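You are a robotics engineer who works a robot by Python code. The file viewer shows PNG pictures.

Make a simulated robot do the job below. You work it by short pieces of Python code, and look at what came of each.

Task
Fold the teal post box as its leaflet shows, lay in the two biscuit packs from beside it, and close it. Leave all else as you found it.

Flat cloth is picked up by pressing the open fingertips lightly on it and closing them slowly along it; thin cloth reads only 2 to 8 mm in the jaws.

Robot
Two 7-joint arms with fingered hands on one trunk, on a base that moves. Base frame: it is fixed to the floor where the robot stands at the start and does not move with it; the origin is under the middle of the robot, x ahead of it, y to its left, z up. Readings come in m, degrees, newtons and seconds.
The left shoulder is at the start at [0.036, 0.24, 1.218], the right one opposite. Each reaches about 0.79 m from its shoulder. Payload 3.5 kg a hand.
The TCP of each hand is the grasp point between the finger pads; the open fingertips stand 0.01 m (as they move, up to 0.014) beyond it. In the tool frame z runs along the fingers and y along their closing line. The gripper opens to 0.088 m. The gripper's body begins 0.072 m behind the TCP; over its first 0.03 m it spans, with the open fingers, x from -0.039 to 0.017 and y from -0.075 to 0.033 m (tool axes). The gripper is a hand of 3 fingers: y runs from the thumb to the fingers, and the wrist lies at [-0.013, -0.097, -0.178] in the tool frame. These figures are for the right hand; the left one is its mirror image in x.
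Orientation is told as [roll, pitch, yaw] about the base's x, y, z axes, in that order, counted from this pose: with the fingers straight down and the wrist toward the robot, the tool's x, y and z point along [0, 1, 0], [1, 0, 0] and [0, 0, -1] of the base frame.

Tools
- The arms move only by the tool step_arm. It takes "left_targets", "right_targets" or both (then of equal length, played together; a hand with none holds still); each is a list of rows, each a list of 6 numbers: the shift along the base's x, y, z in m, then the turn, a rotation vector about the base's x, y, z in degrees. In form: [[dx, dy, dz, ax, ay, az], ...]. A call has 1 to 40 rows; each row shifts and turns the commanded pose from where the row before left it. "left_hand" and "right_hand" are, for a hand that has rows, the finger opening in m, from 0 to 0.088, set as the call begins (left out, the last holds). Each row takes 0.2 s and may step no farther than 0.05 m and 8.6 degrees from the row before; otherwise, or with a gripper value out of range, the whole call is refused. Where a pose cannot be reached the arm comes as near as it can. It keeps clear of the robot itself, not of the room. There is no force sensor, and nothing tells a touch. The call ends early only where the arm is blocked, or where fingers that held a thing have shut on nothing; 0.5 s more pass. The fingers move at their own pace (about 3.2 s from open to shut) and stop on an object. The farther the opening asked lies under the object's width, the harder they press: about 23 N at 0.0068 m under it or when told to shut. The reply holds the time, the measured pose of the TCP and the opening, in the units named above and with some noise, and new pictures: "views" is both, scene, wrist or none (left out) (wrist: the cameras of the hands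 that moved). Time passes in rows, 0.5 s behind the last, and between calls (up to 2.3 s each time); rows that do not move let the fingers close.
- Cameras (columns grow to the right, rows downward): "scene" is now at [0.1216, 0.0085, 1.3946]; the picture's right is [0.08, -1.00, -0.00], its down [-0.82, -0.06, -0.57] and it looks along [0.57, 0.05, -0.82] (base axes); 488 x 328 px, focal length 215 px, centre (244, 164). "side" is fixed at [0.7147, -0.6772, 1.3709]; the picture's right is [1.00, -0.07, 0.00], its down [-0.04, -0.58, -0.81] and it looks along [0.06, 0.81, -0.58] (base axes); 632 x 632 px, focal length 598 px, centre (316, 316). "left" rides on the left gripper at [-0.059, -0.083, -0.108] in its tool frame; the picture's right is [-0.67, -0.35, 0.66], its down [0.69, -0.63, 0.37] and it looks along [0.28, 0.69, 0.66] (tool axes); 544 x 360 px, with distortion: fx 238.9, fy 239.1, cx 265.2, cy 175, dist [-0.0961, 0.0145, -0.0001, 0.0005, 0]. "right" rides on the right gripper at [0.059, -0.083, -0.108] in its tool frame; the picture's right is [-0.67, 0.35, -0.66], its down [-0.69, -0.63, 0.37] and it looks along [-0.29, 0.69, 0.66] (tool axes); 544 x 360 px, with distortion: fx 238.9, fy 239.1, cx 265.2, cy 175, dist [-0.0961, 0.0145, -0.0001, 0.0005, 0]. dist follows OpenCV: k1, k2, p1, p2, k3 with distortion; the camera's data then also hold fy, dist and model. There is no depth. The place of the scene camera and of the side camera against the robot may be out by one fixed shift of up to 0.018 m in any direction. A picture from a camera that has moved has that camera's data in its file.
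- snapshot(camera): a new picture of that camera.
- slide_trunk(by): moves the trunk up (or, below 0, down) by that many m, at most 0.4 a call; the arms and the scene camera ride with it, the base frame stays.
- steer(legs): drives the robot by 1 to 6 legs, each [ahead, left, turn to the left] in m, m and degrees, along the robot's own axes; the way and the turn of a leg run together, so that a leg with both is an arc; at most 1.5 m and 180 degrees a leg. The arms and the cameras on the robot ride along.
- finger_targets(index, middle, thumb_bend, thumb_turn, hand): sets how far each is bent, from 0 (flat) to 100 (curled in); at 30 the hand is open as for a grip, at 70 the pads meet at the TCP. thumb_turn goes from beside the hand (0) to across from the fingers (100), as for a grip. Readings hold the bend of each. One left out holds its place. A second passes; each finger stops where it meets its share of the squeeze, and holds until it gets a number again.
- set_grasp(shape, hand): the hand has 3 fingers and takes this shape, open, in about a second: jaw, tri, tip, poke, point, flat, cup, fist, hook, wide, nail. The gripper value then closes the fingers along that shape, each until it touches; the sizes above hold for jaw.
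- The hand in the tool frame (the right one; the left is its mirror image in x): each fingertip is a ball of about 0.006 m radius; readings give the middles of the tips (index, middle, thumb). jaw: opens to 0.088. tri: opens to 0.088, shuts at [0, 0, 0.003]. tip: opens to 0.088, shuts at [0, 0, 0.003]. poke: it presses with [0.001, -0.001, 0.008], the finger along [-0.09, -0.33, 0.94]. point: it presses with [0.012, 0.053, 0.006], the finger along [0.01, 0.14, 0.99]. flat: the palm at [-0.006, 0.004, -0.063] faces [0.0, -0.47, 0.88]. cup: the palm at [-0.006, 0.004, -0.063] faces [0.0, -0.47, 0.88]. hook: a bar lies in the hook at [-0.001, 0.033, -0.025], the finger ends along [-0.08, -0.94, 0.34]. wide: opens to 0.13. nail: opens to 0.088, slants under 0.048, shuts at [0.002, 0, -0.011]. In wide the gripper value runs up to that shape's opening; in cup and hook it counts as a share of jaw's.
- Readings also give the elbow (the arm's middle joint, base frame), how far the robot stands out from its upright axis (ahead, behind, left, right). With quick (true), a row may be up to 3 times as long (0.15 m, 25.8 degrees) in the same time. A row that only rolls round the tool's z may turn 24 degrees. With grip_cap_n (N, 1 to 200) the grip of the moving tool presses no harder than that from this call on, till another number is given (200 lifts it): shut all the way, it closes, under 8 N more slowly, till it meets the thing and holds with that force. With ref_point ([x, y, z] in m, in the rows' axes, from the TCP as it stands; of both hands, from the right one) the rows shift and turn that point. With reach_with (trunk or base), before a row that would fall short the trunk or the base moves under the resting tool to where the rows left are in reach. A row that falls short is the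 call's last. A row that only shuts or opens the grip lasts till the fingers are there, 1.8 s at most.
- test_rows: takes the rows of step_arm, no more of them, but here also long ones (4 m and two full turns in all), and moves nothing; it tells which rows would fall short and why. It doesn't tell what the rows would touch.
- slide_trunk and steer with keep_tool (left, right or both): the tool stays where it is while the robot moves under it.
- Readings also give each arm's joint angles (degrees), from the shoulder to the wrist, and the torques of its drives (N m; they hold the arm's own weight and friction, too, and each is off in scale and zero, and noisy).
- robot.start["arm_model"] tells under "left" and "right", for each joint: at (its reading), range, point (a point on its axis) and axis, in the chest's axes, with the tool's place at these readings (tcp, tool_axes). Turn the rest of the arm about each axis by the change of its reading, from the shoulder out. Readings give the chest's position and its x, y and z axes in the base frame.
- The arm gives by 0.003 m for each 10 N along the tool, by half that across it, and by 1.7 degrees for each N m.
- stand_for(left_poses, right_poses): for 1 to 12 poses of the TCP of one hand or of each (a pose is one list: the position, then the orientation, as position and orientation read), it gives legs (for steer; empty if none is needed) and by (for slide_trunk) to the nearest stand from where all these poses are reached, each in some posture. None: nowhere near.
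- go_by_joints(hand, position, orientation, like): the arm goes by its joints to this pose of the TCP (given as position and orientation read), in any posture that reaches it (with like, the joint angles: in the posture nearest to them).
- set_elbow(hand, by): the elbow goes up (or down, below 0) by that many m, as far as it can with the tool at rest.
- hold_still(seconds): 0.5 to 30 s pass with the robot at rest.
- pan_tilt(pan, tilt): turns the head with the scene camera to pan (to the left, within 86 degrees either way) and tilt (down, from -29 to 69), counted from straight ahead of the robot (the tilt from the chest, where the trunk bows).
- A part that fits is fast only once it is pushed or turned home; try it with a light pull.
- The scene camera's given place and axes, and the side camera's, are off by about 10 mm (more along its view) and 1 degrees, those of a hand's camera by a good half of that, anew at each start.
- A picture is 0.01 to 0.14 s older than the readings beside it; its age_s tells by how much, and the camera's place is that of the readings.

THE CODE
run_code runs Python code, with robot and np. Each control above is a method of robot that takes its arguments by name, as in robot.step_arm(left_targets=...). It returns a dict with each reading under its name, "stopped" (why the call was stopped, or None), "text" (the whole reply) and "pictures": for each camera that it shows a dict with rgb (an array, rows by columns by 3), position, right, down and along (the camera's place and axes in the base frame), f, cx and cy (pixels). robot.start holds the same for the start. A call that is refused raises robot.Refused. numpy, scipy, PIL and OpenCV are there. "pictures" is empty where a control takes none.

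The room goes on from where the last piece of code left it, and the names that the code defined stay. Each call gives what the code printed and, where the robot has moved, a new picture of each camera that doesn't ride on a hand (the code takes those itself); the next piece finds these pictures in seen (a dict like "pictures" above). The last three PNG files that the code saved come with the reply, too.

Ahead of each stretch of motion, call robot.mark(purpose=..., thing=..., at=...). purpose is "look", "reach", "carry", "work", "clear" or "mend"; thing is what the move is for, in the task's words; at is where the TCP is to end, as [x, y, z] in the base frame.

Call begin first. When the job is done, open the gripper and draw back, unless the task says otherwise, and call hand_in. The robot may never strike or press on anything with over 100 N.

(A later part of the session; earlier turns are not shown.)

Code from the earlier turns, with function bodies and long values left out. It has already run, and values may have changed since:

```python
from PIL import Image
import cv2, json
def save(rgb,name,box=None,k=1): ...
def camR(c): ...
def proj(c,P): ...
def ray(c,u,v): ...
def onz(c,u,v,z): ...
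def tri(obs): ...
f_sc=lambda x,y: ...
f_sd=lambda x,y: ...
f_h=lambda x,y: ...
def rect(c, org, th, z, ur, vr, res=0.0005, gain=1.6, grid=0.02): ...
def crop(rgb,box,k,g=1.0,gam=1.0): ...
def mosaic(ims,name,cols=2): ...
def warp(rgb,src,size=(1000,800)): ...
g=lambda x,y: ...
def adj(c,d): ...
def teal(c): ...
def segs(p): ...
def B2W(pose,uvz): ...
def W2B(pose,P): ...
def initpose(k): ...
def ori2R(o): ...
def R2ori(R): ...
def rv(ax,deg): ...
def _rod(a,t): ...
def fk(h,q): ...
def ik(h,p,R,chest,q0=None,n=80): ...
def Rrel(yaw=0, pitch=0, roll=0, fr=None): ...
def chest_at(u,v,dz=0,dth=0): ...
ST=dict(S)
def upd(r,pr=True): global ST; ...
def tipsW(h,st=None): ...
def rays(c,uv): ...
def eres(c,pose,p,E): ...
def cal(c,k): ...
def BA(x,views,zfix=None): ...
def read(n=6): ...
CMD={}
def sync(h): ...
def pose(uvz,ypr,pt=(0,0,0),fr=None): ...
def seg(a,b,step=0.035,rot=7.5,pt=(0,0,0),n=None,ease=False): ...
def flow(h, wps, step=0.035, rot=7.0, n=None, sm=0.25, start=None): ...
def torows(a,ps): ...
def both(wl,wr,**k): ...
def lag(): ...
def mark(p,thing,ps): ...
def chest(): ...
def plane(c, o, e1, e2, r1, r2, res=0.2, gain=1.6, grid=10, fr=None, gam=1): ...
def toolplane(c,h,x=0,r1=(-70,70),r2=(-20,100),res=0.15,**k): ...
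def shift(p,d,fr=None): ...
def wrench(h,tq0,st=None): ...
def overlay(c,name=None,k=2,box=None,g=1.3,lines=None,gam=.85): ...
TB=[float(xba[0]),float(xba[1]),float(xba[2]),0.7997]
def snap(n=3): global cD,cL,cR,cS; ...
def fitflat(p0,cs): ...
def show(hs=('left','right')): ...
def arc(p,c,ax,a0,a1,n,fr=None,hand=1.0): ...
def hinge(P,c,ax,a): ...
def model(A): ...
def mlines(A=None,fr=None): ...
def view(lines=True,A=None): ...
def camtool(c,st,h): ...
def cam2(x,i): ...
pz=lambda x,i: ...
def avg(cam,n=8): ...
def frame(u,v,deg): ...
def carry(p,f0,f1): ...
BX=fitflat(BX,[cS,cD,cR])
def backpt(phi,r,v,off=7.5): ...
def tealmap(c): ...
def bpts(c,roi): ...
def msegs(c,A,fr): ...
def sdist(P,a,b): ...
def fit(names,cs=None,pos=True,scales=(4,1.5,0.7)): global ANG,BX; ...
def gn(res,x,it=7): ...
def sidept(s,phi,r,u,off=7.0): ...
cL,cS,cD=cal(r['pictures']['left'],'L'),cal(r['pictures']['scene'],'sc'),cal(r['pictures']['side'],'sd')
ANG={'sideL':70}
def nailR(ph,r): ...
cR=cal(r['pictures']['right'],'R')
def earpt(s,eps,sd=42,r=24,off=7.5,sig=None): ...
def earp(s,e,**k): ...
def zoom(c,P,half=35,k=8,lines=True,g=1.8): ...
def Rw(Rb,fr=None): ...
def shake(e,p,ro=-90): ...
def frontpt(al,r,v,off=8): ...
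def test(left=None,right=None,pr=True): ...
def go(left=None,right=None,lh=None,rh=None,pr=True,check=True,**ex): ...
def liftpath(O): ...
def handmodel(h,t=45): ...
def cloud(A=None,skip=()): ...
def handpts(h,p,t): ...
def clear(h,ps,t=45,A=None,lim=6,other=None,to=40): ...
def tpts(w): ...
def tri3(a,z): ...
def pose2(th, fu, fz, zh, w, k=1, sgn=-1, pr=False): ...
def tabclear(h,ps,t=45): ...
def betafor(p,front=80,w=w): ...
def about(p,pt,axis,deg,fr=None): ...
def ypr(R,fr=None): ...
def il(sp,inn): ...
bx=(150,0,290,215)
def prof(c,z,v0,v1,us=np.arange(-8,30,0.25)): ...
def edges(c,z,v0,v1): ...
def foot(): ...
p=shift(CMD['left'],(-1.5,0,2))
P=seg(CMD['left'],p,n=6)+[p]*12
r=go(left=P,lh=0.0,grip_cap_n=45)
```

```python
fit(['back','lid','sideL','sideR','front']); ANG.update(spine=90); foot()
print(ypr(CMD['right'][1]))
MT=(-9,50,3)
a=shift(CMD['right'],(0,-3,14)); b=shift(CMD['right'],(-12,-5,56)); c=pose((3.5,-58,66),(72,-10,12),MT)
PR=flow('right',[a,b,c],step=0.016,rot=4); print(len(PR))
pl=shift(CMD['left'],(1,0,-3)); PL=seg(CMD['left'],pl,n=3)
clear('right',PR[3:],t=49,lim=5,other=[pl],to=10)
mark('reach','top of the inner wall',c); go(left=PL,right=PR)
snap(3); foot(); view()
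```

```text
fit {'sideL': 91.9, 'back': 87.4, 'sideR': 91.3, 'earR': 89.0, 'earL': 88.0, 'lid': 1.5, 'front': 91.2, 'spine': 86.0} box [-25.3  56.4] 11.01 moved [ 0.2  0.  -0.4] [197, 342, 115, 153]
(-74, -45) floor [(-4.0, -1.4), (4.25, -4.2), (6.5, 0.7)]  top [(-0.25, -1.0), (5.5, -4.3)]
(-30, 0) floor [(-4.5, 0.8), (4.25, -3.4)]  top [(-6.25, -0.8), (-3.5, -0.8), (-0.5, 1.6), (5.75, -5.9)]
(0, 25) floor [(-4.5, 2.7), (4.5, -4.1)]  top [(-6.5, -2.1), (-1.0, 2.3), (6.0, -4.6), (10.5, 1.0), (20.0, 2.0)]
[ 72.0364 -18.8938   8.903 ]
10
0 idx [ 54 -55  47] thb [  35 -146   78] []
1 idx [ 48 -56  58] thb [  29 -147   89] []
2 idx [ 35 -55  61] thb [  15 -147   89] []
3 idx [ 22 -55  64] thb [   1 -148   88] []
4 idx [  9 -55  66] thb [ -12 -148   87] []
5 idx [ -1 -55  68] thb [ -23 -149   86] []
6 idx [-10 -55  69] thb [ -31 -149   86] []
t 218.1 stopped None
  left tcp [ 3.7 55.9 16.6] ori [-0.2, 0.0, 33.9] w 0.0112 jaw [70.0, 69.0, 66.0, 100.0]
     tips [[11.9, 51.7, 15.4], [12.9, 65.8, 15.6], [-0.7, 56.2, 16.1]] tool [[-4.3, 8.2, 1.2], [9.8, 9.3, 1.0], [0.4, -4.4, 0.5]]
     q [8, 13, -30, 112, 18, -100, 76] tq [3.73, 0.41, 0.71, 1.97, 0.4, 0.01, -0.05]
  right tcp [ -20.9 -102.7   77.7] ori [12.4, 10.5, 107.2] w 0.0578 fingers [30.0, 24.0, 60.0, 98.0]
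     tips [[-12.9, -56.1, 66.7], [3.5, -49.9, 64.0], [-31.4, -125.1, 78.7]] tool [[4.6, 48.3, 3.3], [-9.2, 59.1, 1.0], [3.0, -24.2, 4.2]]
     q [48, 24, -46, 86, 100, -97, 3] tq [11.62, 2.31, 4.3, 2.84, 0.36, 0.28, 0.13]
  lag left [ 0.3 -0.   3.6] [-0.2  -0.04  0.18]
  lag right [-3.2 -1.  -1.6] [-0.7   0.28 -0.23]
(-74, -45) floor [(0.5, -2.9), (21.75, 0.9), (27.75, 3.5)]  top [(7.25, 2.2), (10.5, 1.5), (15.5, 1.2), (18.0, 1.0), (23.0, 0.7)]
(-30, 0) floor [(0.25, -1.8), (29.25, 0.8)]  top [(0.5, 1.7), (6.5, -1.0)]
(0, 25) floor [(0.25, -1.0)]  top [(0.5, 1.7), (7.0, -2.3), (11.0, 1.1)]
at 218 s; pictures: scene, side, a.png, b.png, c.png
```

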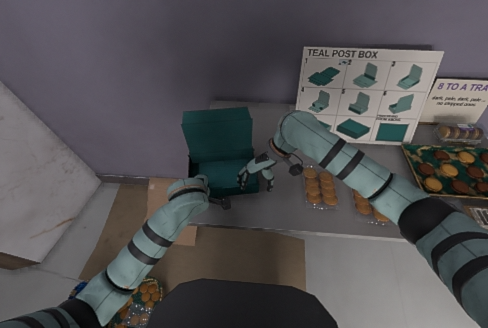

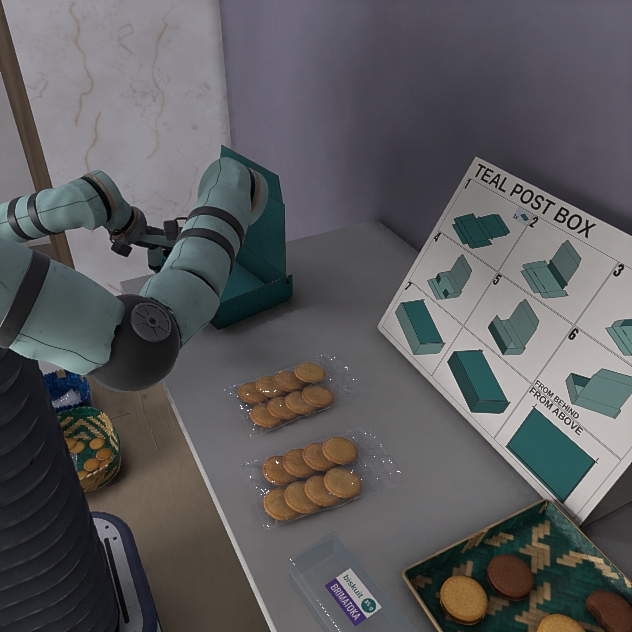

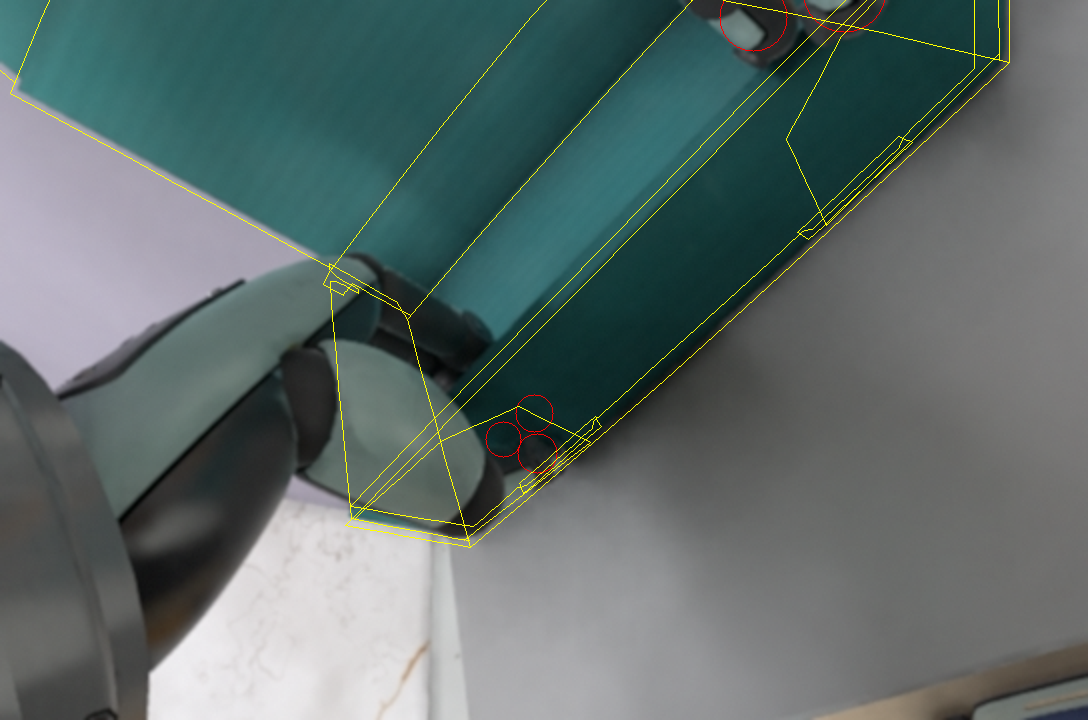

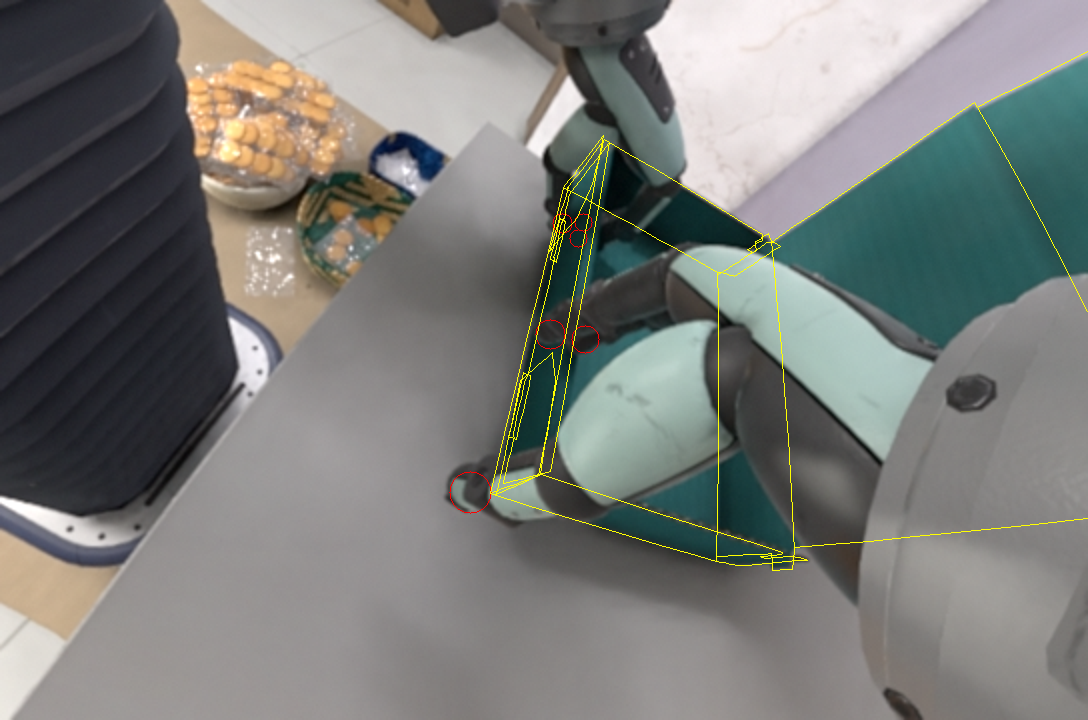

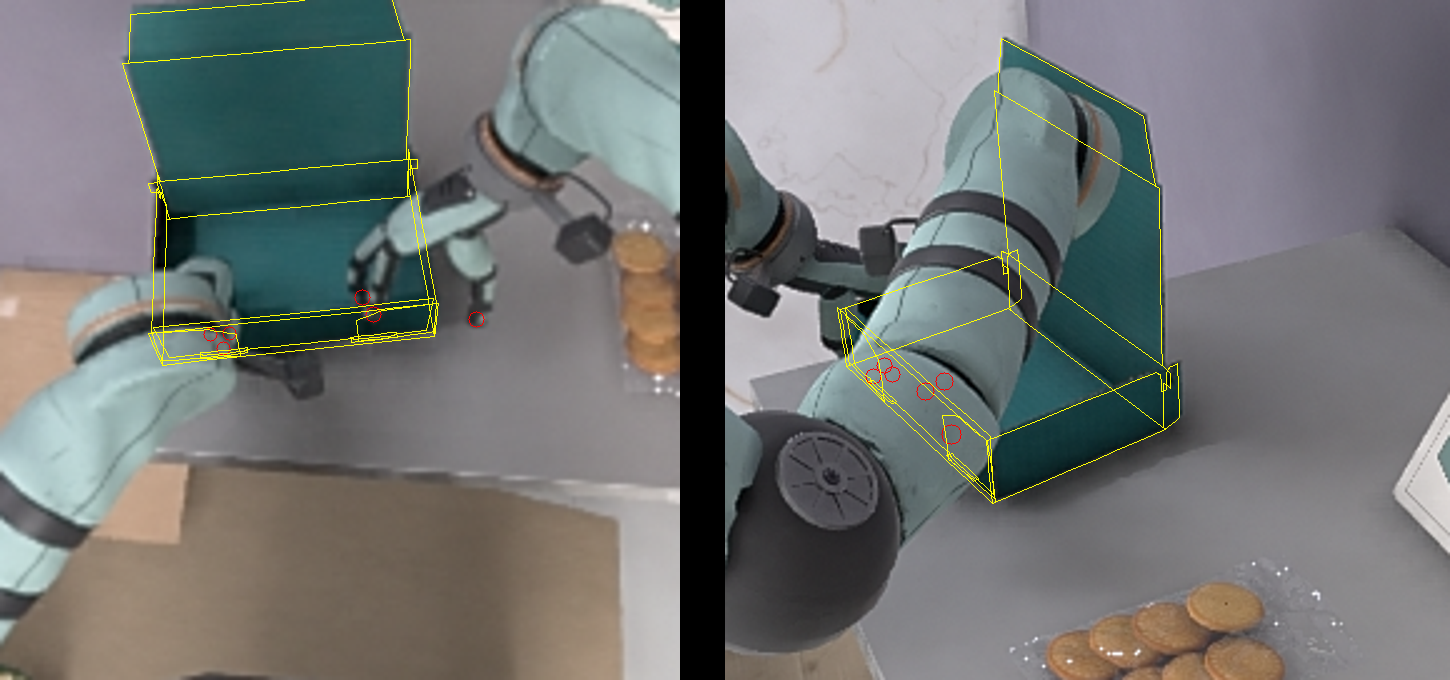

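```python
def top():
    for v0,v1 in ((-25,0),(5,35)): print('L',(v0,v1),'top',edges(cL,51,v0,v1),'foot',edges(cL,0,v0,v1)[:4])
    print('R top',edges(cR,51,0,25),'foot',edges(cR,0,0,25))
top(); cL0=cL; tqR=np.array(ST['right_joint torques'])
p=shift(CMD['right'],(0.7,-2,-13)); mark('work','top of the inner wall',p)
r=go(right=seg(CMD['right'],p,n=5)+[p,p]); print([l for l in r['text'].split('\n') if not l.startswith(('left','right','chest','trunk','robot','stands','head'))]); print(wrench('right',tqR))
snap(3); top()
mosaic([overlay(cL0,None,3,(280,0,520,240),2.4,None),overlay(cL,None,3,(280,0,520,240),2.4,None)],'a.png'); overlay(cR,'b.png',4,(220,50,420,280),2.4,None)
```

```text
L (-25, 0) top [(0.0, 3.3), (7.75, 1.7)] foot [(-2.0, -0.9), (1.75, -2.5)]
L (5, 35) top [(0.0, 1.7), (7.5, 3.7)] foot [(-1.5, -0.9)]
R top [(0.5, 1.7), (7.0, -2.3), (11.0, 1.1)] foot [(1.0, -1.0)]
t 219.6 stopped None
  right tcp [ -19.2 -104.8   71.3] ori [11.9, 8.8, 107.1] w 0.0578 fingers [30.0, 24.0, 60.0, 98.0]
     tips [[-10.9, -57.9, 61.7], [3.6, -51.5, 58.8], [-29.7, -127.3, 71.6]] tool [[4.6, 48.3, 3.3], [-7.6, 58.8, 2.0], [3.0, -24.2, 4.2]]
     q [47, 24, -45, 85, 100, -95, 0] tq [5.85, 2.62, 0.08, -0.27, -0.96, -0.76, 0.18]
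  lag left [ 0.  -0.2  3.6] [-0.1  -0.02  0.18]
  lag right [-2.1 -0.9  5. ] [ 0.95 -0.36 -0.25]
['time: 219.6']
(array([ 0.7, -1.2, 15.2]), array([0.43, 0.07, 0.18]))
L (-25, 0) top [(0.25, 3.2), (7.75, 1.8)] foot [(-2.0, -0.8), (1.75, -2.6)]
L (5, 35) top [(0.25, 1.5), (7.75, 3.5)] foot [(-3.0, -0.8), (-1.75, -0.8), (1.25, -0.7)]
R top [(1.25, 1.6), (7.75, -2.0), (11.5, 1.1)] foot [(1.25, -0.8)]
at 220 s; pictures: scene, side, a.png, b.png
```

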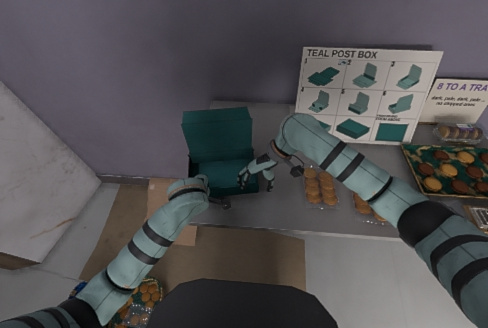

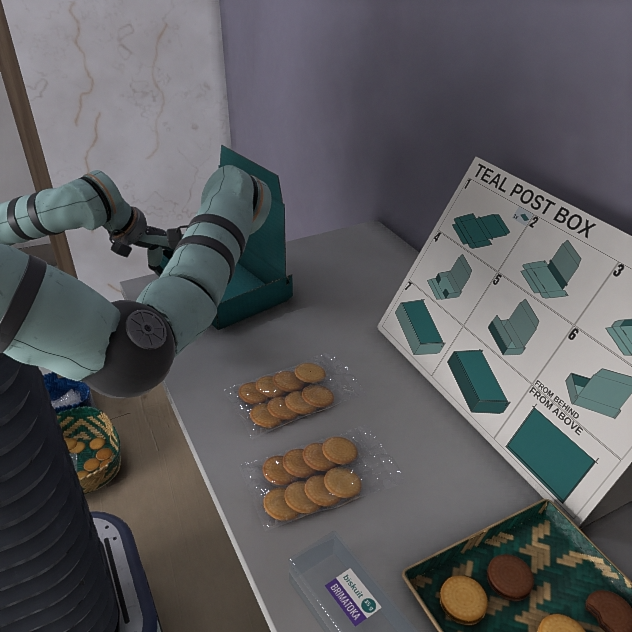

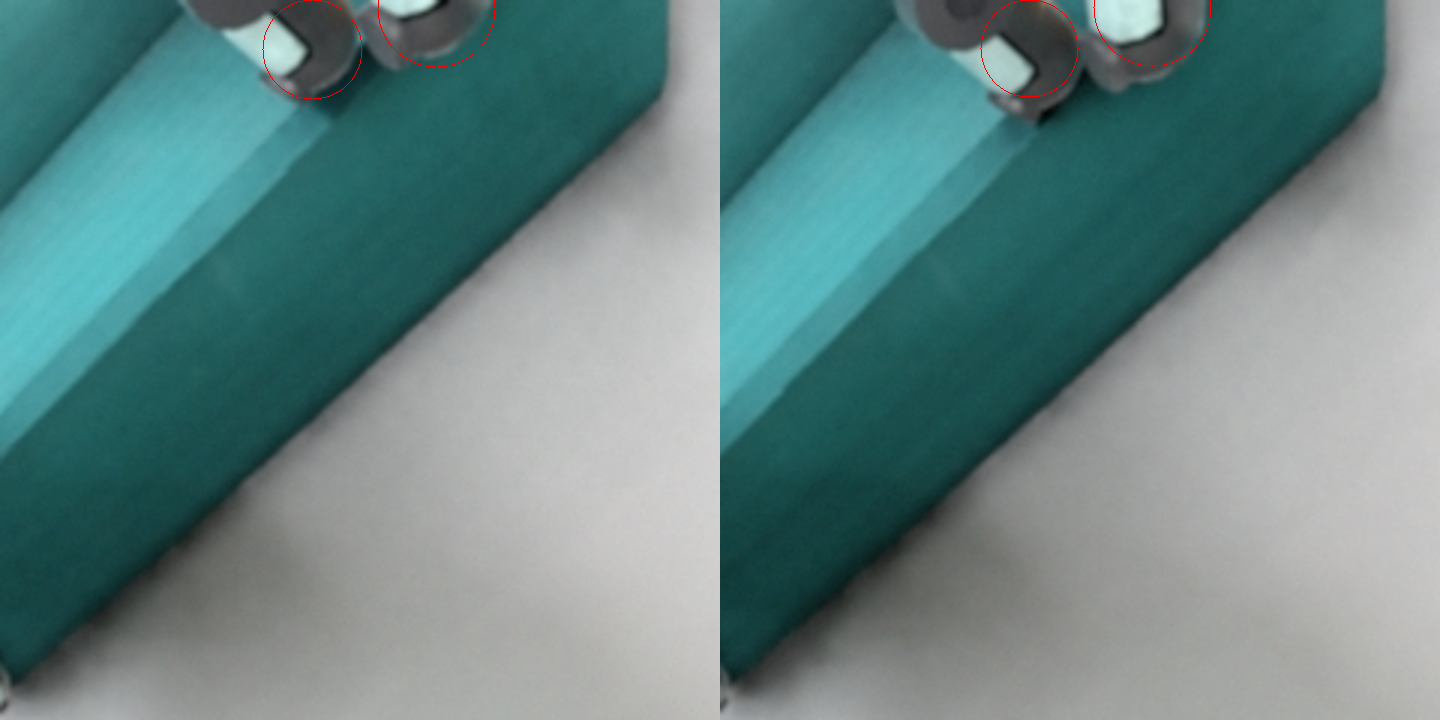

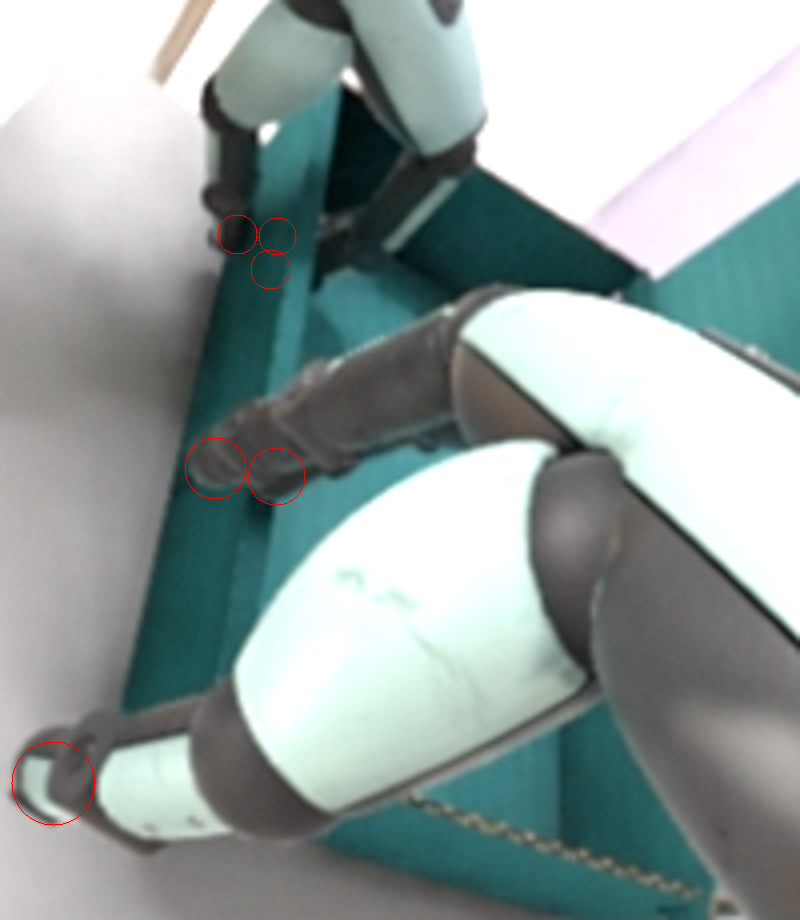

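```python
BX[:2]=B2W(BX,[(1.5,0,0)])[0][:2]
NB=frame(-20,28,4)
pl0=shift(CMD['left'],(0,0,2.5))
def moved(p,A,B):
    Q=rv([0,0,1],np.degrees(B[2]-A[2])); return B2W(B,W2B(A,[p[0]]))[0],Q@p[1]
pl1=moved(pl0,BX,NB)
PL=seg(CMD['left'],pl0,n=2)+flow('left',[pl1],n=7,start=pl0)
ab=pose((35,-240,85),(90,0,0),fr=TB)
PR=flow('right',[shift(CMD['right'],(0,-6,26)),ab],step=0.025,n=9)
test(PL,PR)
mark('reach','first biscuit pack',ab); go(left=PL,right=PR,rh=0.088)
BX[:]=NB; snap(4); fit(['back','lid']); view()
overlay(cR,'b.png',2.5,None,1.2,None)
```

```text
9 rows: every row is in reach
t 222.5 stopped None
  left tcp [ 5.5 24.  15.5] ori [0.0, -0.2, 26.9] w 0.0106 jaw [70.0, 69.0, 67.0, 100.0]
     tips [[13.4, 19.2, 14.0], [15.5, 31.9, 12.6], [1.8, 25.9, 15.1]] tool [[-3.9, 8.3, 1.5], [8.9, 9.0, 2.9], [1.5, -3.9, 0.4]]
     q [12, 14, -33, 110, 20, -97, 73] tq [6.9, 0.12, 1.62, 4.17, -0.2, 0.03, -0.04]
  right tcp [  -0.2 -303.4   85.6] ori [0.3, 0.7, 112.3] w 0.0822 jaw [30.0, 30.0, 35.0, 97.0]
     tips [[4.7, -253.2, 83.1], [18.3, -256.7, 80.3], [-8.8, -352.7, 84.9]] tool [[4.7, 50.2, 1.9], [-9.3, 49.4, 4.6], [-1.0, -50.1, 1.3]]
     q [37, 42, -27, 83, 114, -97, -35] tq [11.43, 5.93, 4.36, 2.91, 0.37, 0.24, 0.19]
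  lag left [-0.9 -2.7  0. ] [ 0.02 -0.2   0.19]
  lag right [-1.1 -1.1  0.6] [-0.7   0.3   0.01]
fit {'sideL': 91.9, 'back': 82.9, 'sideR': 91.3, 'earR': 89.0, 'earL': 88.0, 'lid': 5.6, 'front': 91.2, 'spine': 90.0} box [-20.5  25.8] 5.98 moved [-0.7 -2.2  2. ] [187, 236, 133, 148]
at 223 s; pictures: scene, side, a.png, c.png, b.png
```

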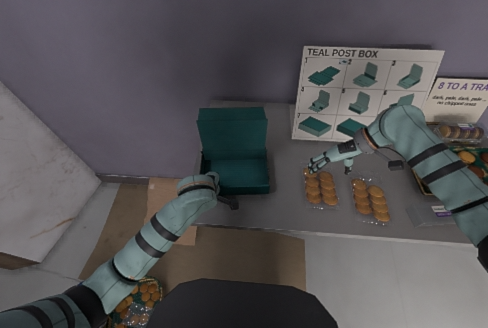

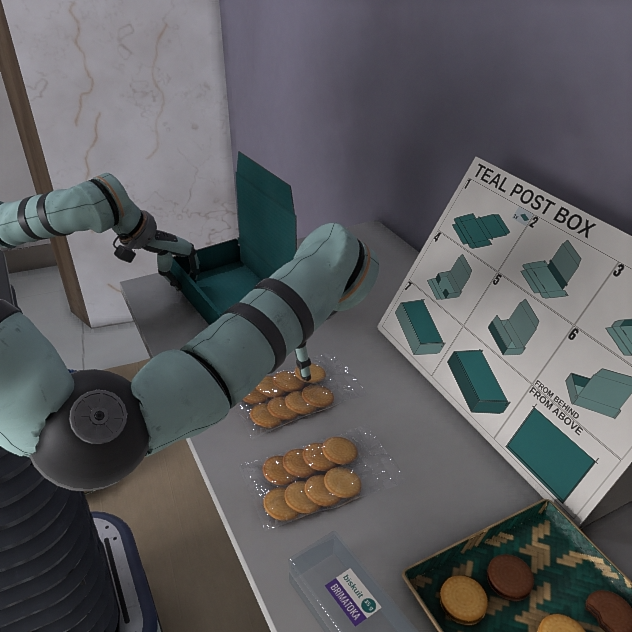

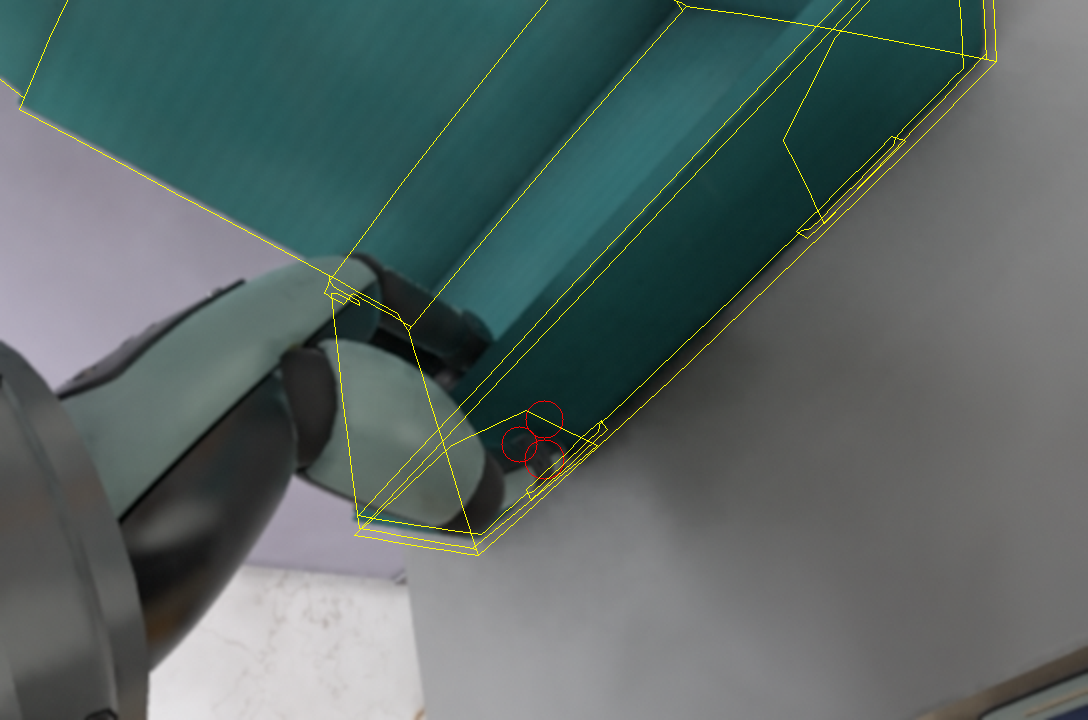

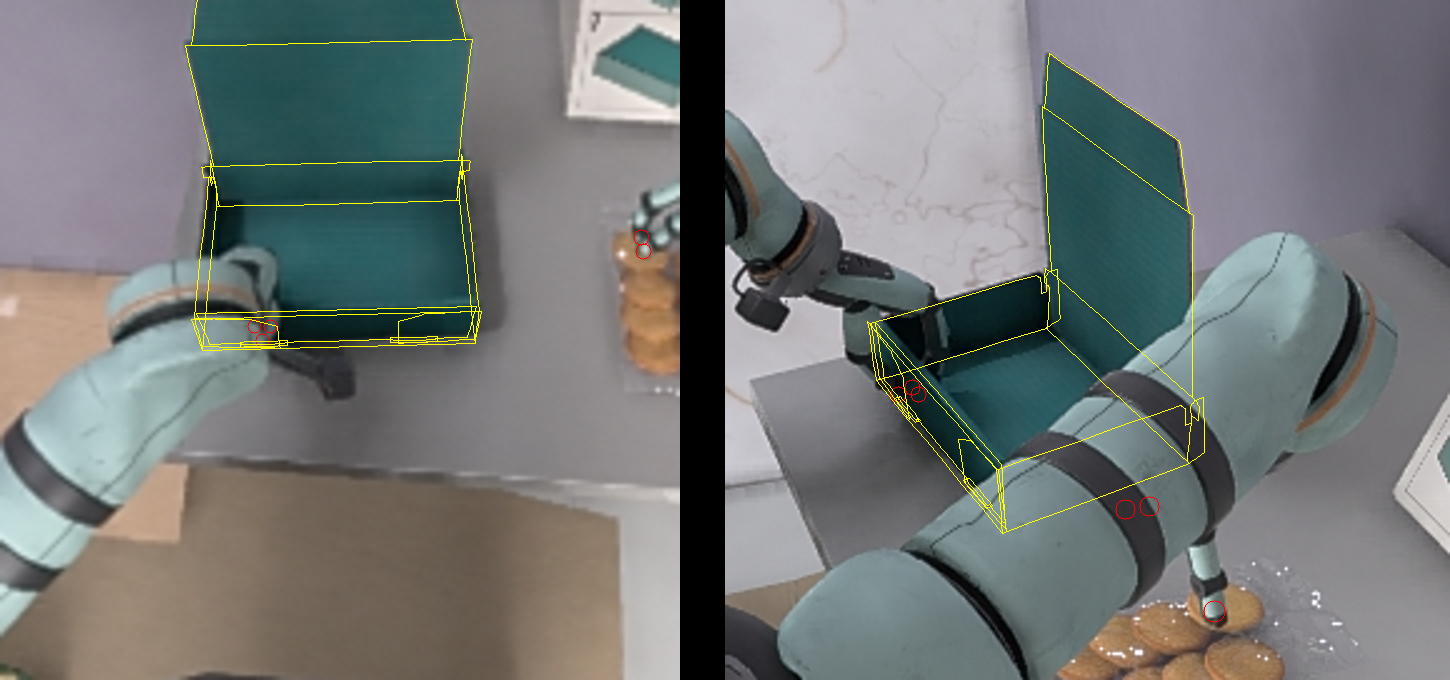

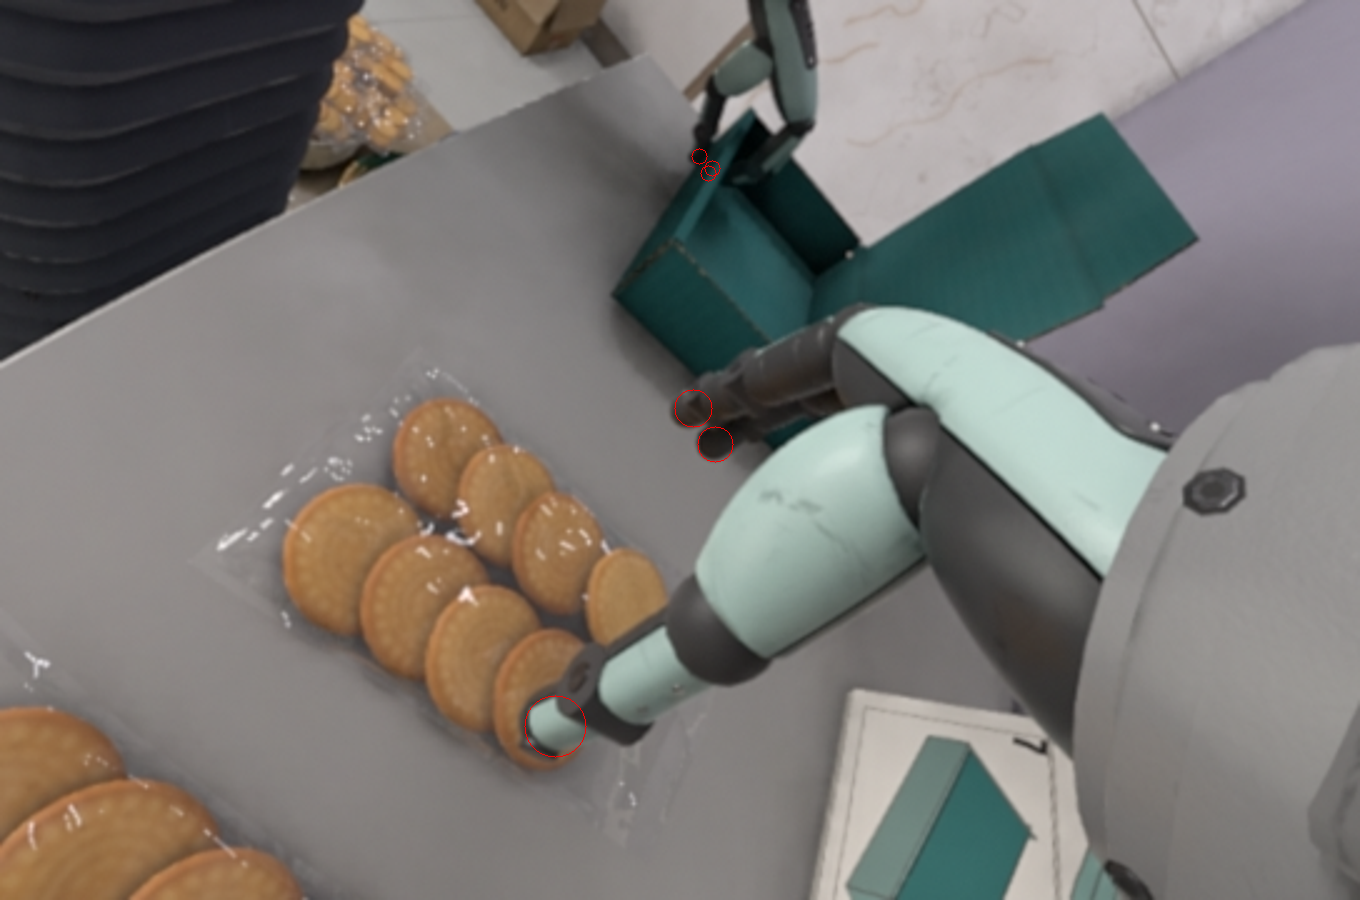

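```python
ANG.update(back=87.7,lid=1); fit(['lid'])
snap(8)
a=plane(cR,(0,0,8),(0,-1,0),(1,0,0),(165,315),(-75,165),0.25,1.35,20,TB); b=plane(cD,(0,0,8),(0,-1,0),(1,0,0),(165,315),(-75,165),0.25,1.6,20,TB); c=plane(cS,(0,0,8),(0,-1,0),(1,0,0),(165,315),(-75,165),0.25,1.8,20,TB)
mosaic([a,b,c],'a.png')
from PIL import ImageOps
def enh(c,box,k,lo,hi):
    im=np.asarray(c['rgb'],float)[box[1]:box[3],box[0]:box[2]]; im=np.clip((im-lo)/(hi-lo),0,1)*255
    return Image.fromarray(cv2.resize(im.astype(np.uint8),None,fx=k,fy=k,interpolation=cv2.INTER_CUBIC))
enh(cR,(50,120,310,360),4.5,70,180).save('b.png'); enh(cD,(210,335,420,545),5,60,170).save('c.png')
```

```text
fit {'sideL': 91.9, 'back': 87.7, 'sideR': 91.3, 'earR': 89.0, 'earL': 88.0, 'lid': -0.3, 'front': 91.2, 'spine': 90.0} box [-19.8  26.4] 5.54 moved [ 0.8  0.6 -0.4] [187, 236, 135, 148]
at 223 s; pictures: a.png, b.png, c.png
```

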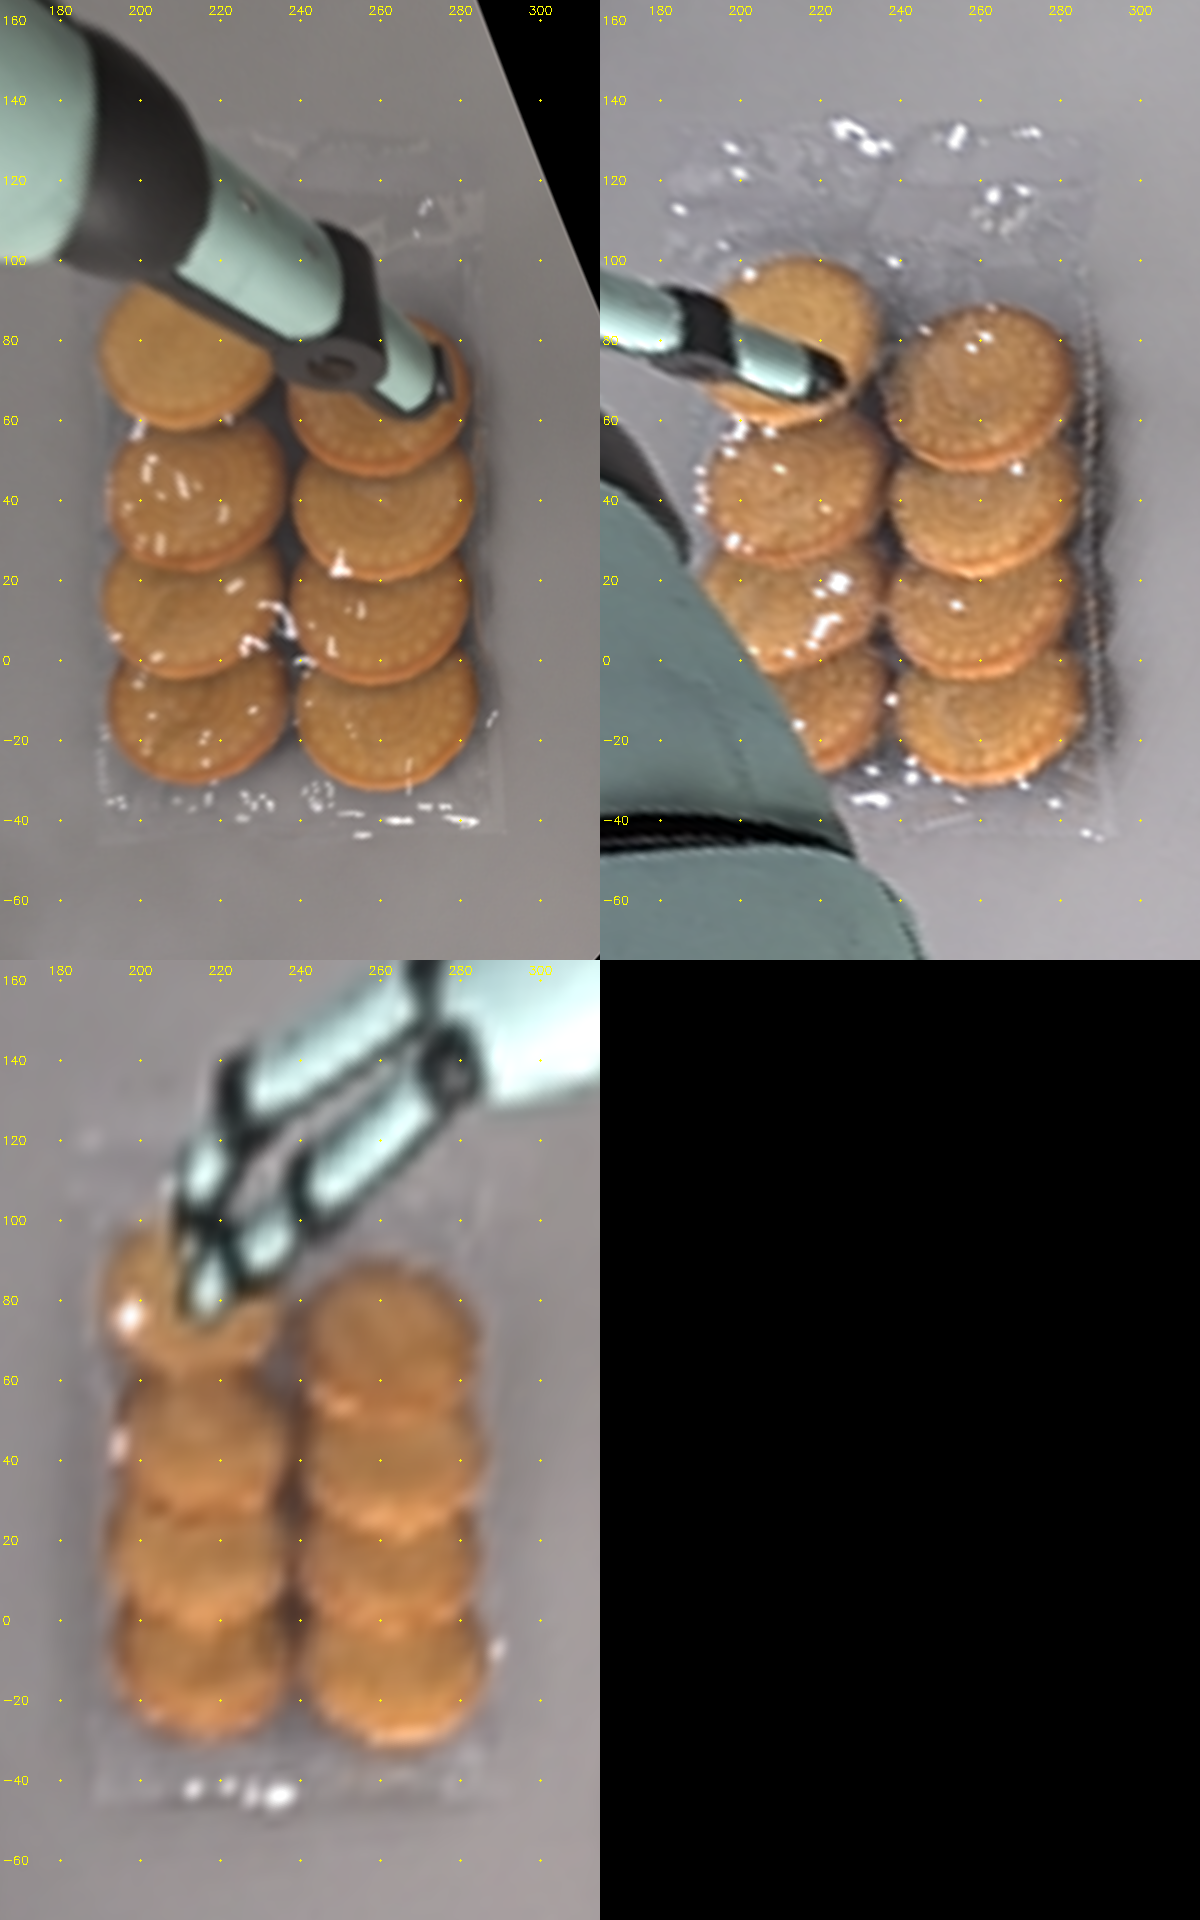

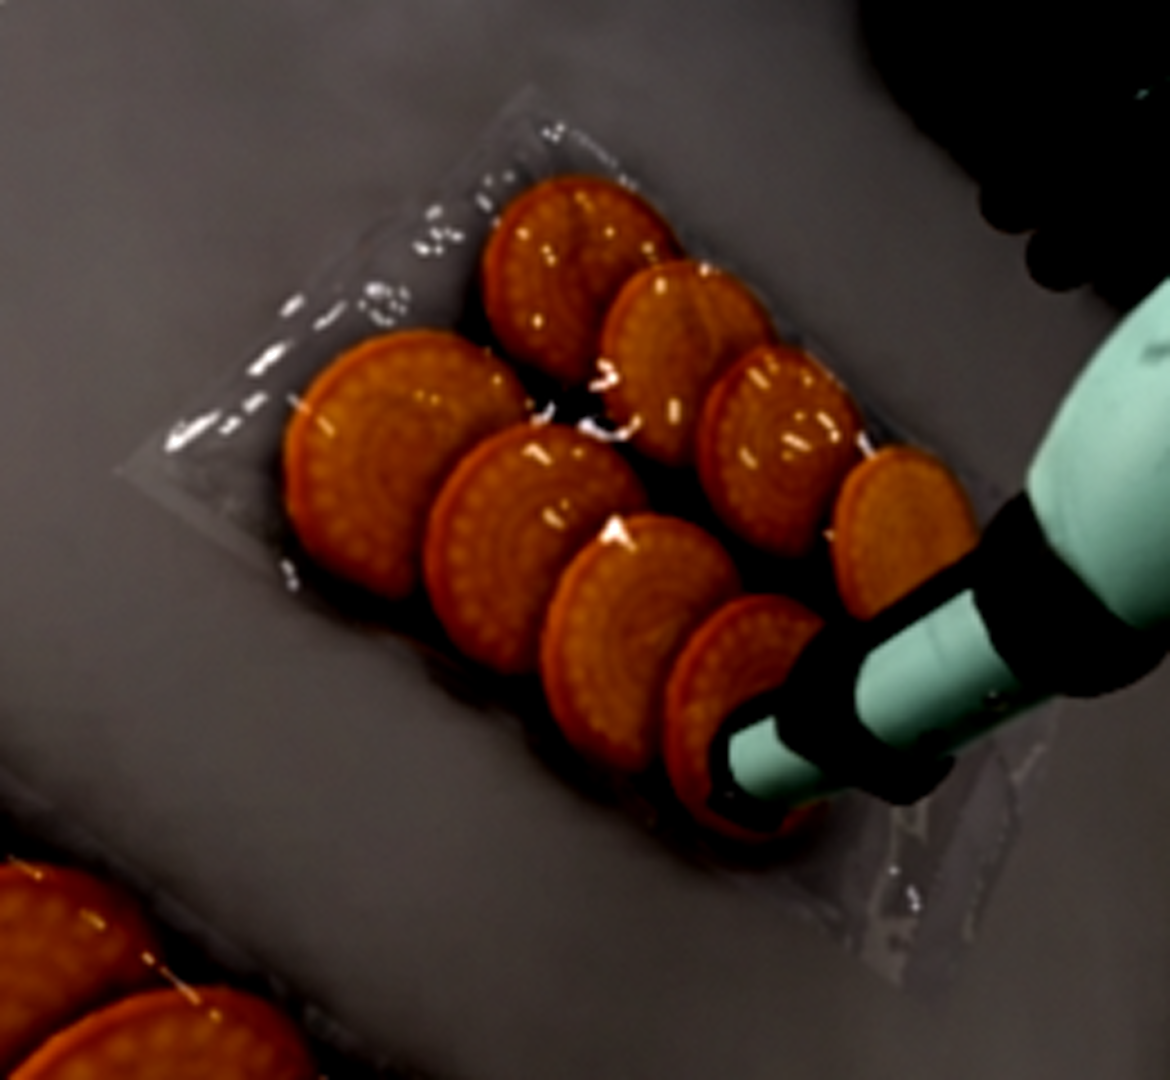

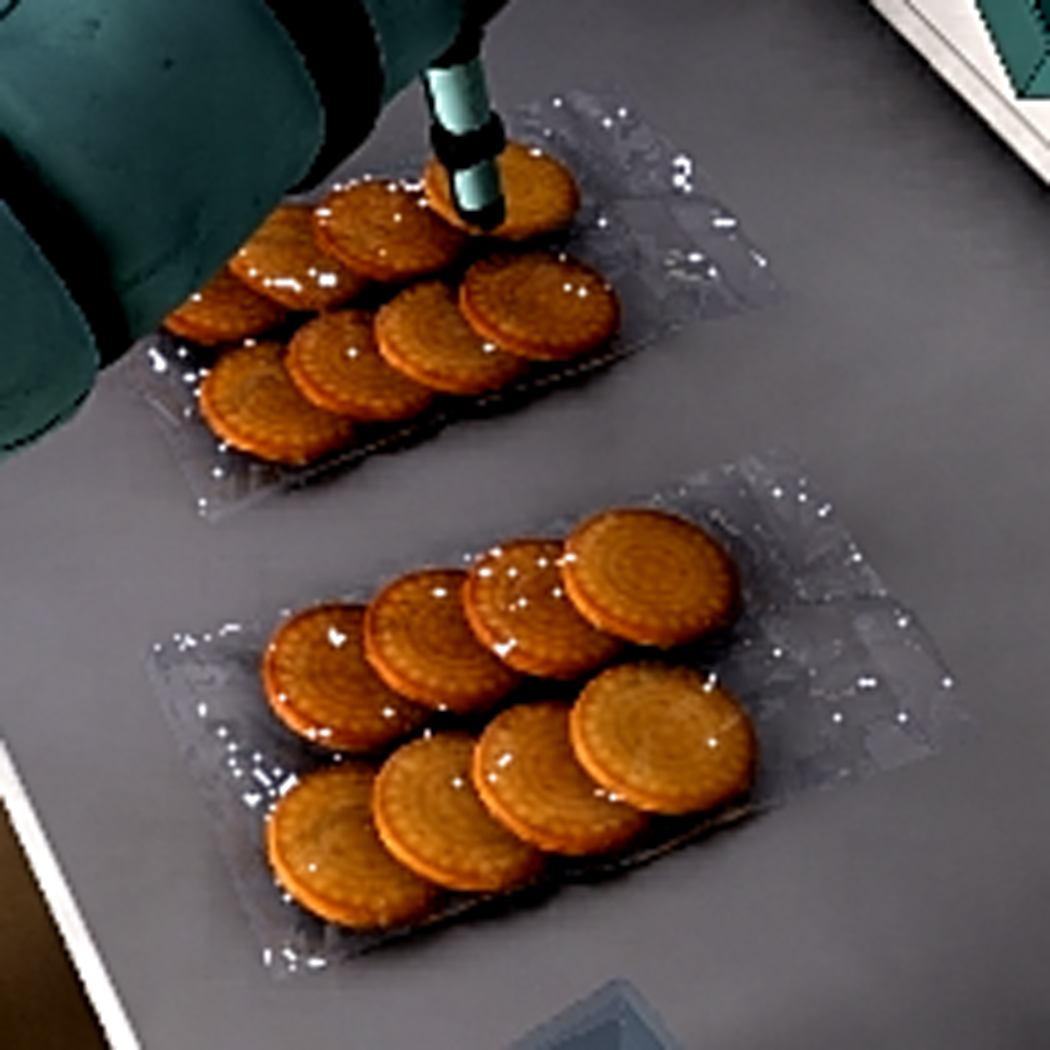

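```python
g1=pose((34,-238.5,8),(91.5,0,0),fr=TB)
mark('reach','first biscuit pack',g1)
upd(robot.set_grasp(shape='wide',hand='right'),False); show(['right'])
l1=shift(CMD['left'],(2,4,62))
PL=[CMD['left']]*2+flow('left',[l1],n=6)
PR=flow('right',[shift(g1,(0,0,3))],n=8)
go(left=PL,right=PR,lh=0.034,rh=0.118)
snap(3); view(False)
```

```text
t 223.4 stopped None
  right tcp [  27.6 -271.4   85.6] ori [0.3, 0.7, 112.3] w 0.1274 wide [13.0, 17.0, 0.0, 100.0]
     tips [[29.3, -201.1, 95.6], [44.2, -203.6, 93.4], [22.1, -341.0, 98.4]] tool [[5.1, 70.0, -10.8], [-10.0, 68.9, -8.7], [-1.2, -70.0, -12.0]]
     q [37, 42, -27, 83, 114, -97, -35] tq [11.04, 6.44, 4.62, 2.7, 0.41, 0.26, 0.16]
t 225.5 stopped None
  left tcp [ 4.2 61.2 77. ] ori [-0.1, -0.2, 26.9] w 0.0341 jaw [56.0, 55.0, 55.0, 100.0]
     tips [[26.7, 55.0, 74.6], [27.2, 69.7, 73.6], [-18.9, 61.0, 74.2]] tool [[-5.8, 22.6, 2.5], [8.9, 22.9, 3.5], [-0.6, -23.1, 2.7]]
     q [15, 12, -29, 118, 30, -113, 75] tq [7.17, -0.51, 1.6, 4.47, -0.14, 0.07, -0.03]
  right tcp [  25.6 -269.6   10.6] ori [0.1, 0.3, 113.8] w 0.1186 wide [19.0, 20.0, 0.0, 100.0]
     tips [[24.6, -205.2, 18.7], [38.7, -205.7, 15.7], [21.2, -334.7, 18.2]] tool [[5.5, 64.1, -8.4], [-8.6, 64.7, -5.5], [-0.2, -65.3, -7.3]]
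     q [34, 36, -27, 73, 108, -92, -49] tq [10.53, 5.72, 3.42, 3.06, 0.34, 0.27, 0.18]
  lag left [-1.1 -0.4 -0.5] [-0.08 -0.21  0.19]
  lag right [-2.3 -1.  -0.4] [-0.3   0.09  0.02]
at 226 s; pictures: scene, side, a.png, b.png, c.png
```

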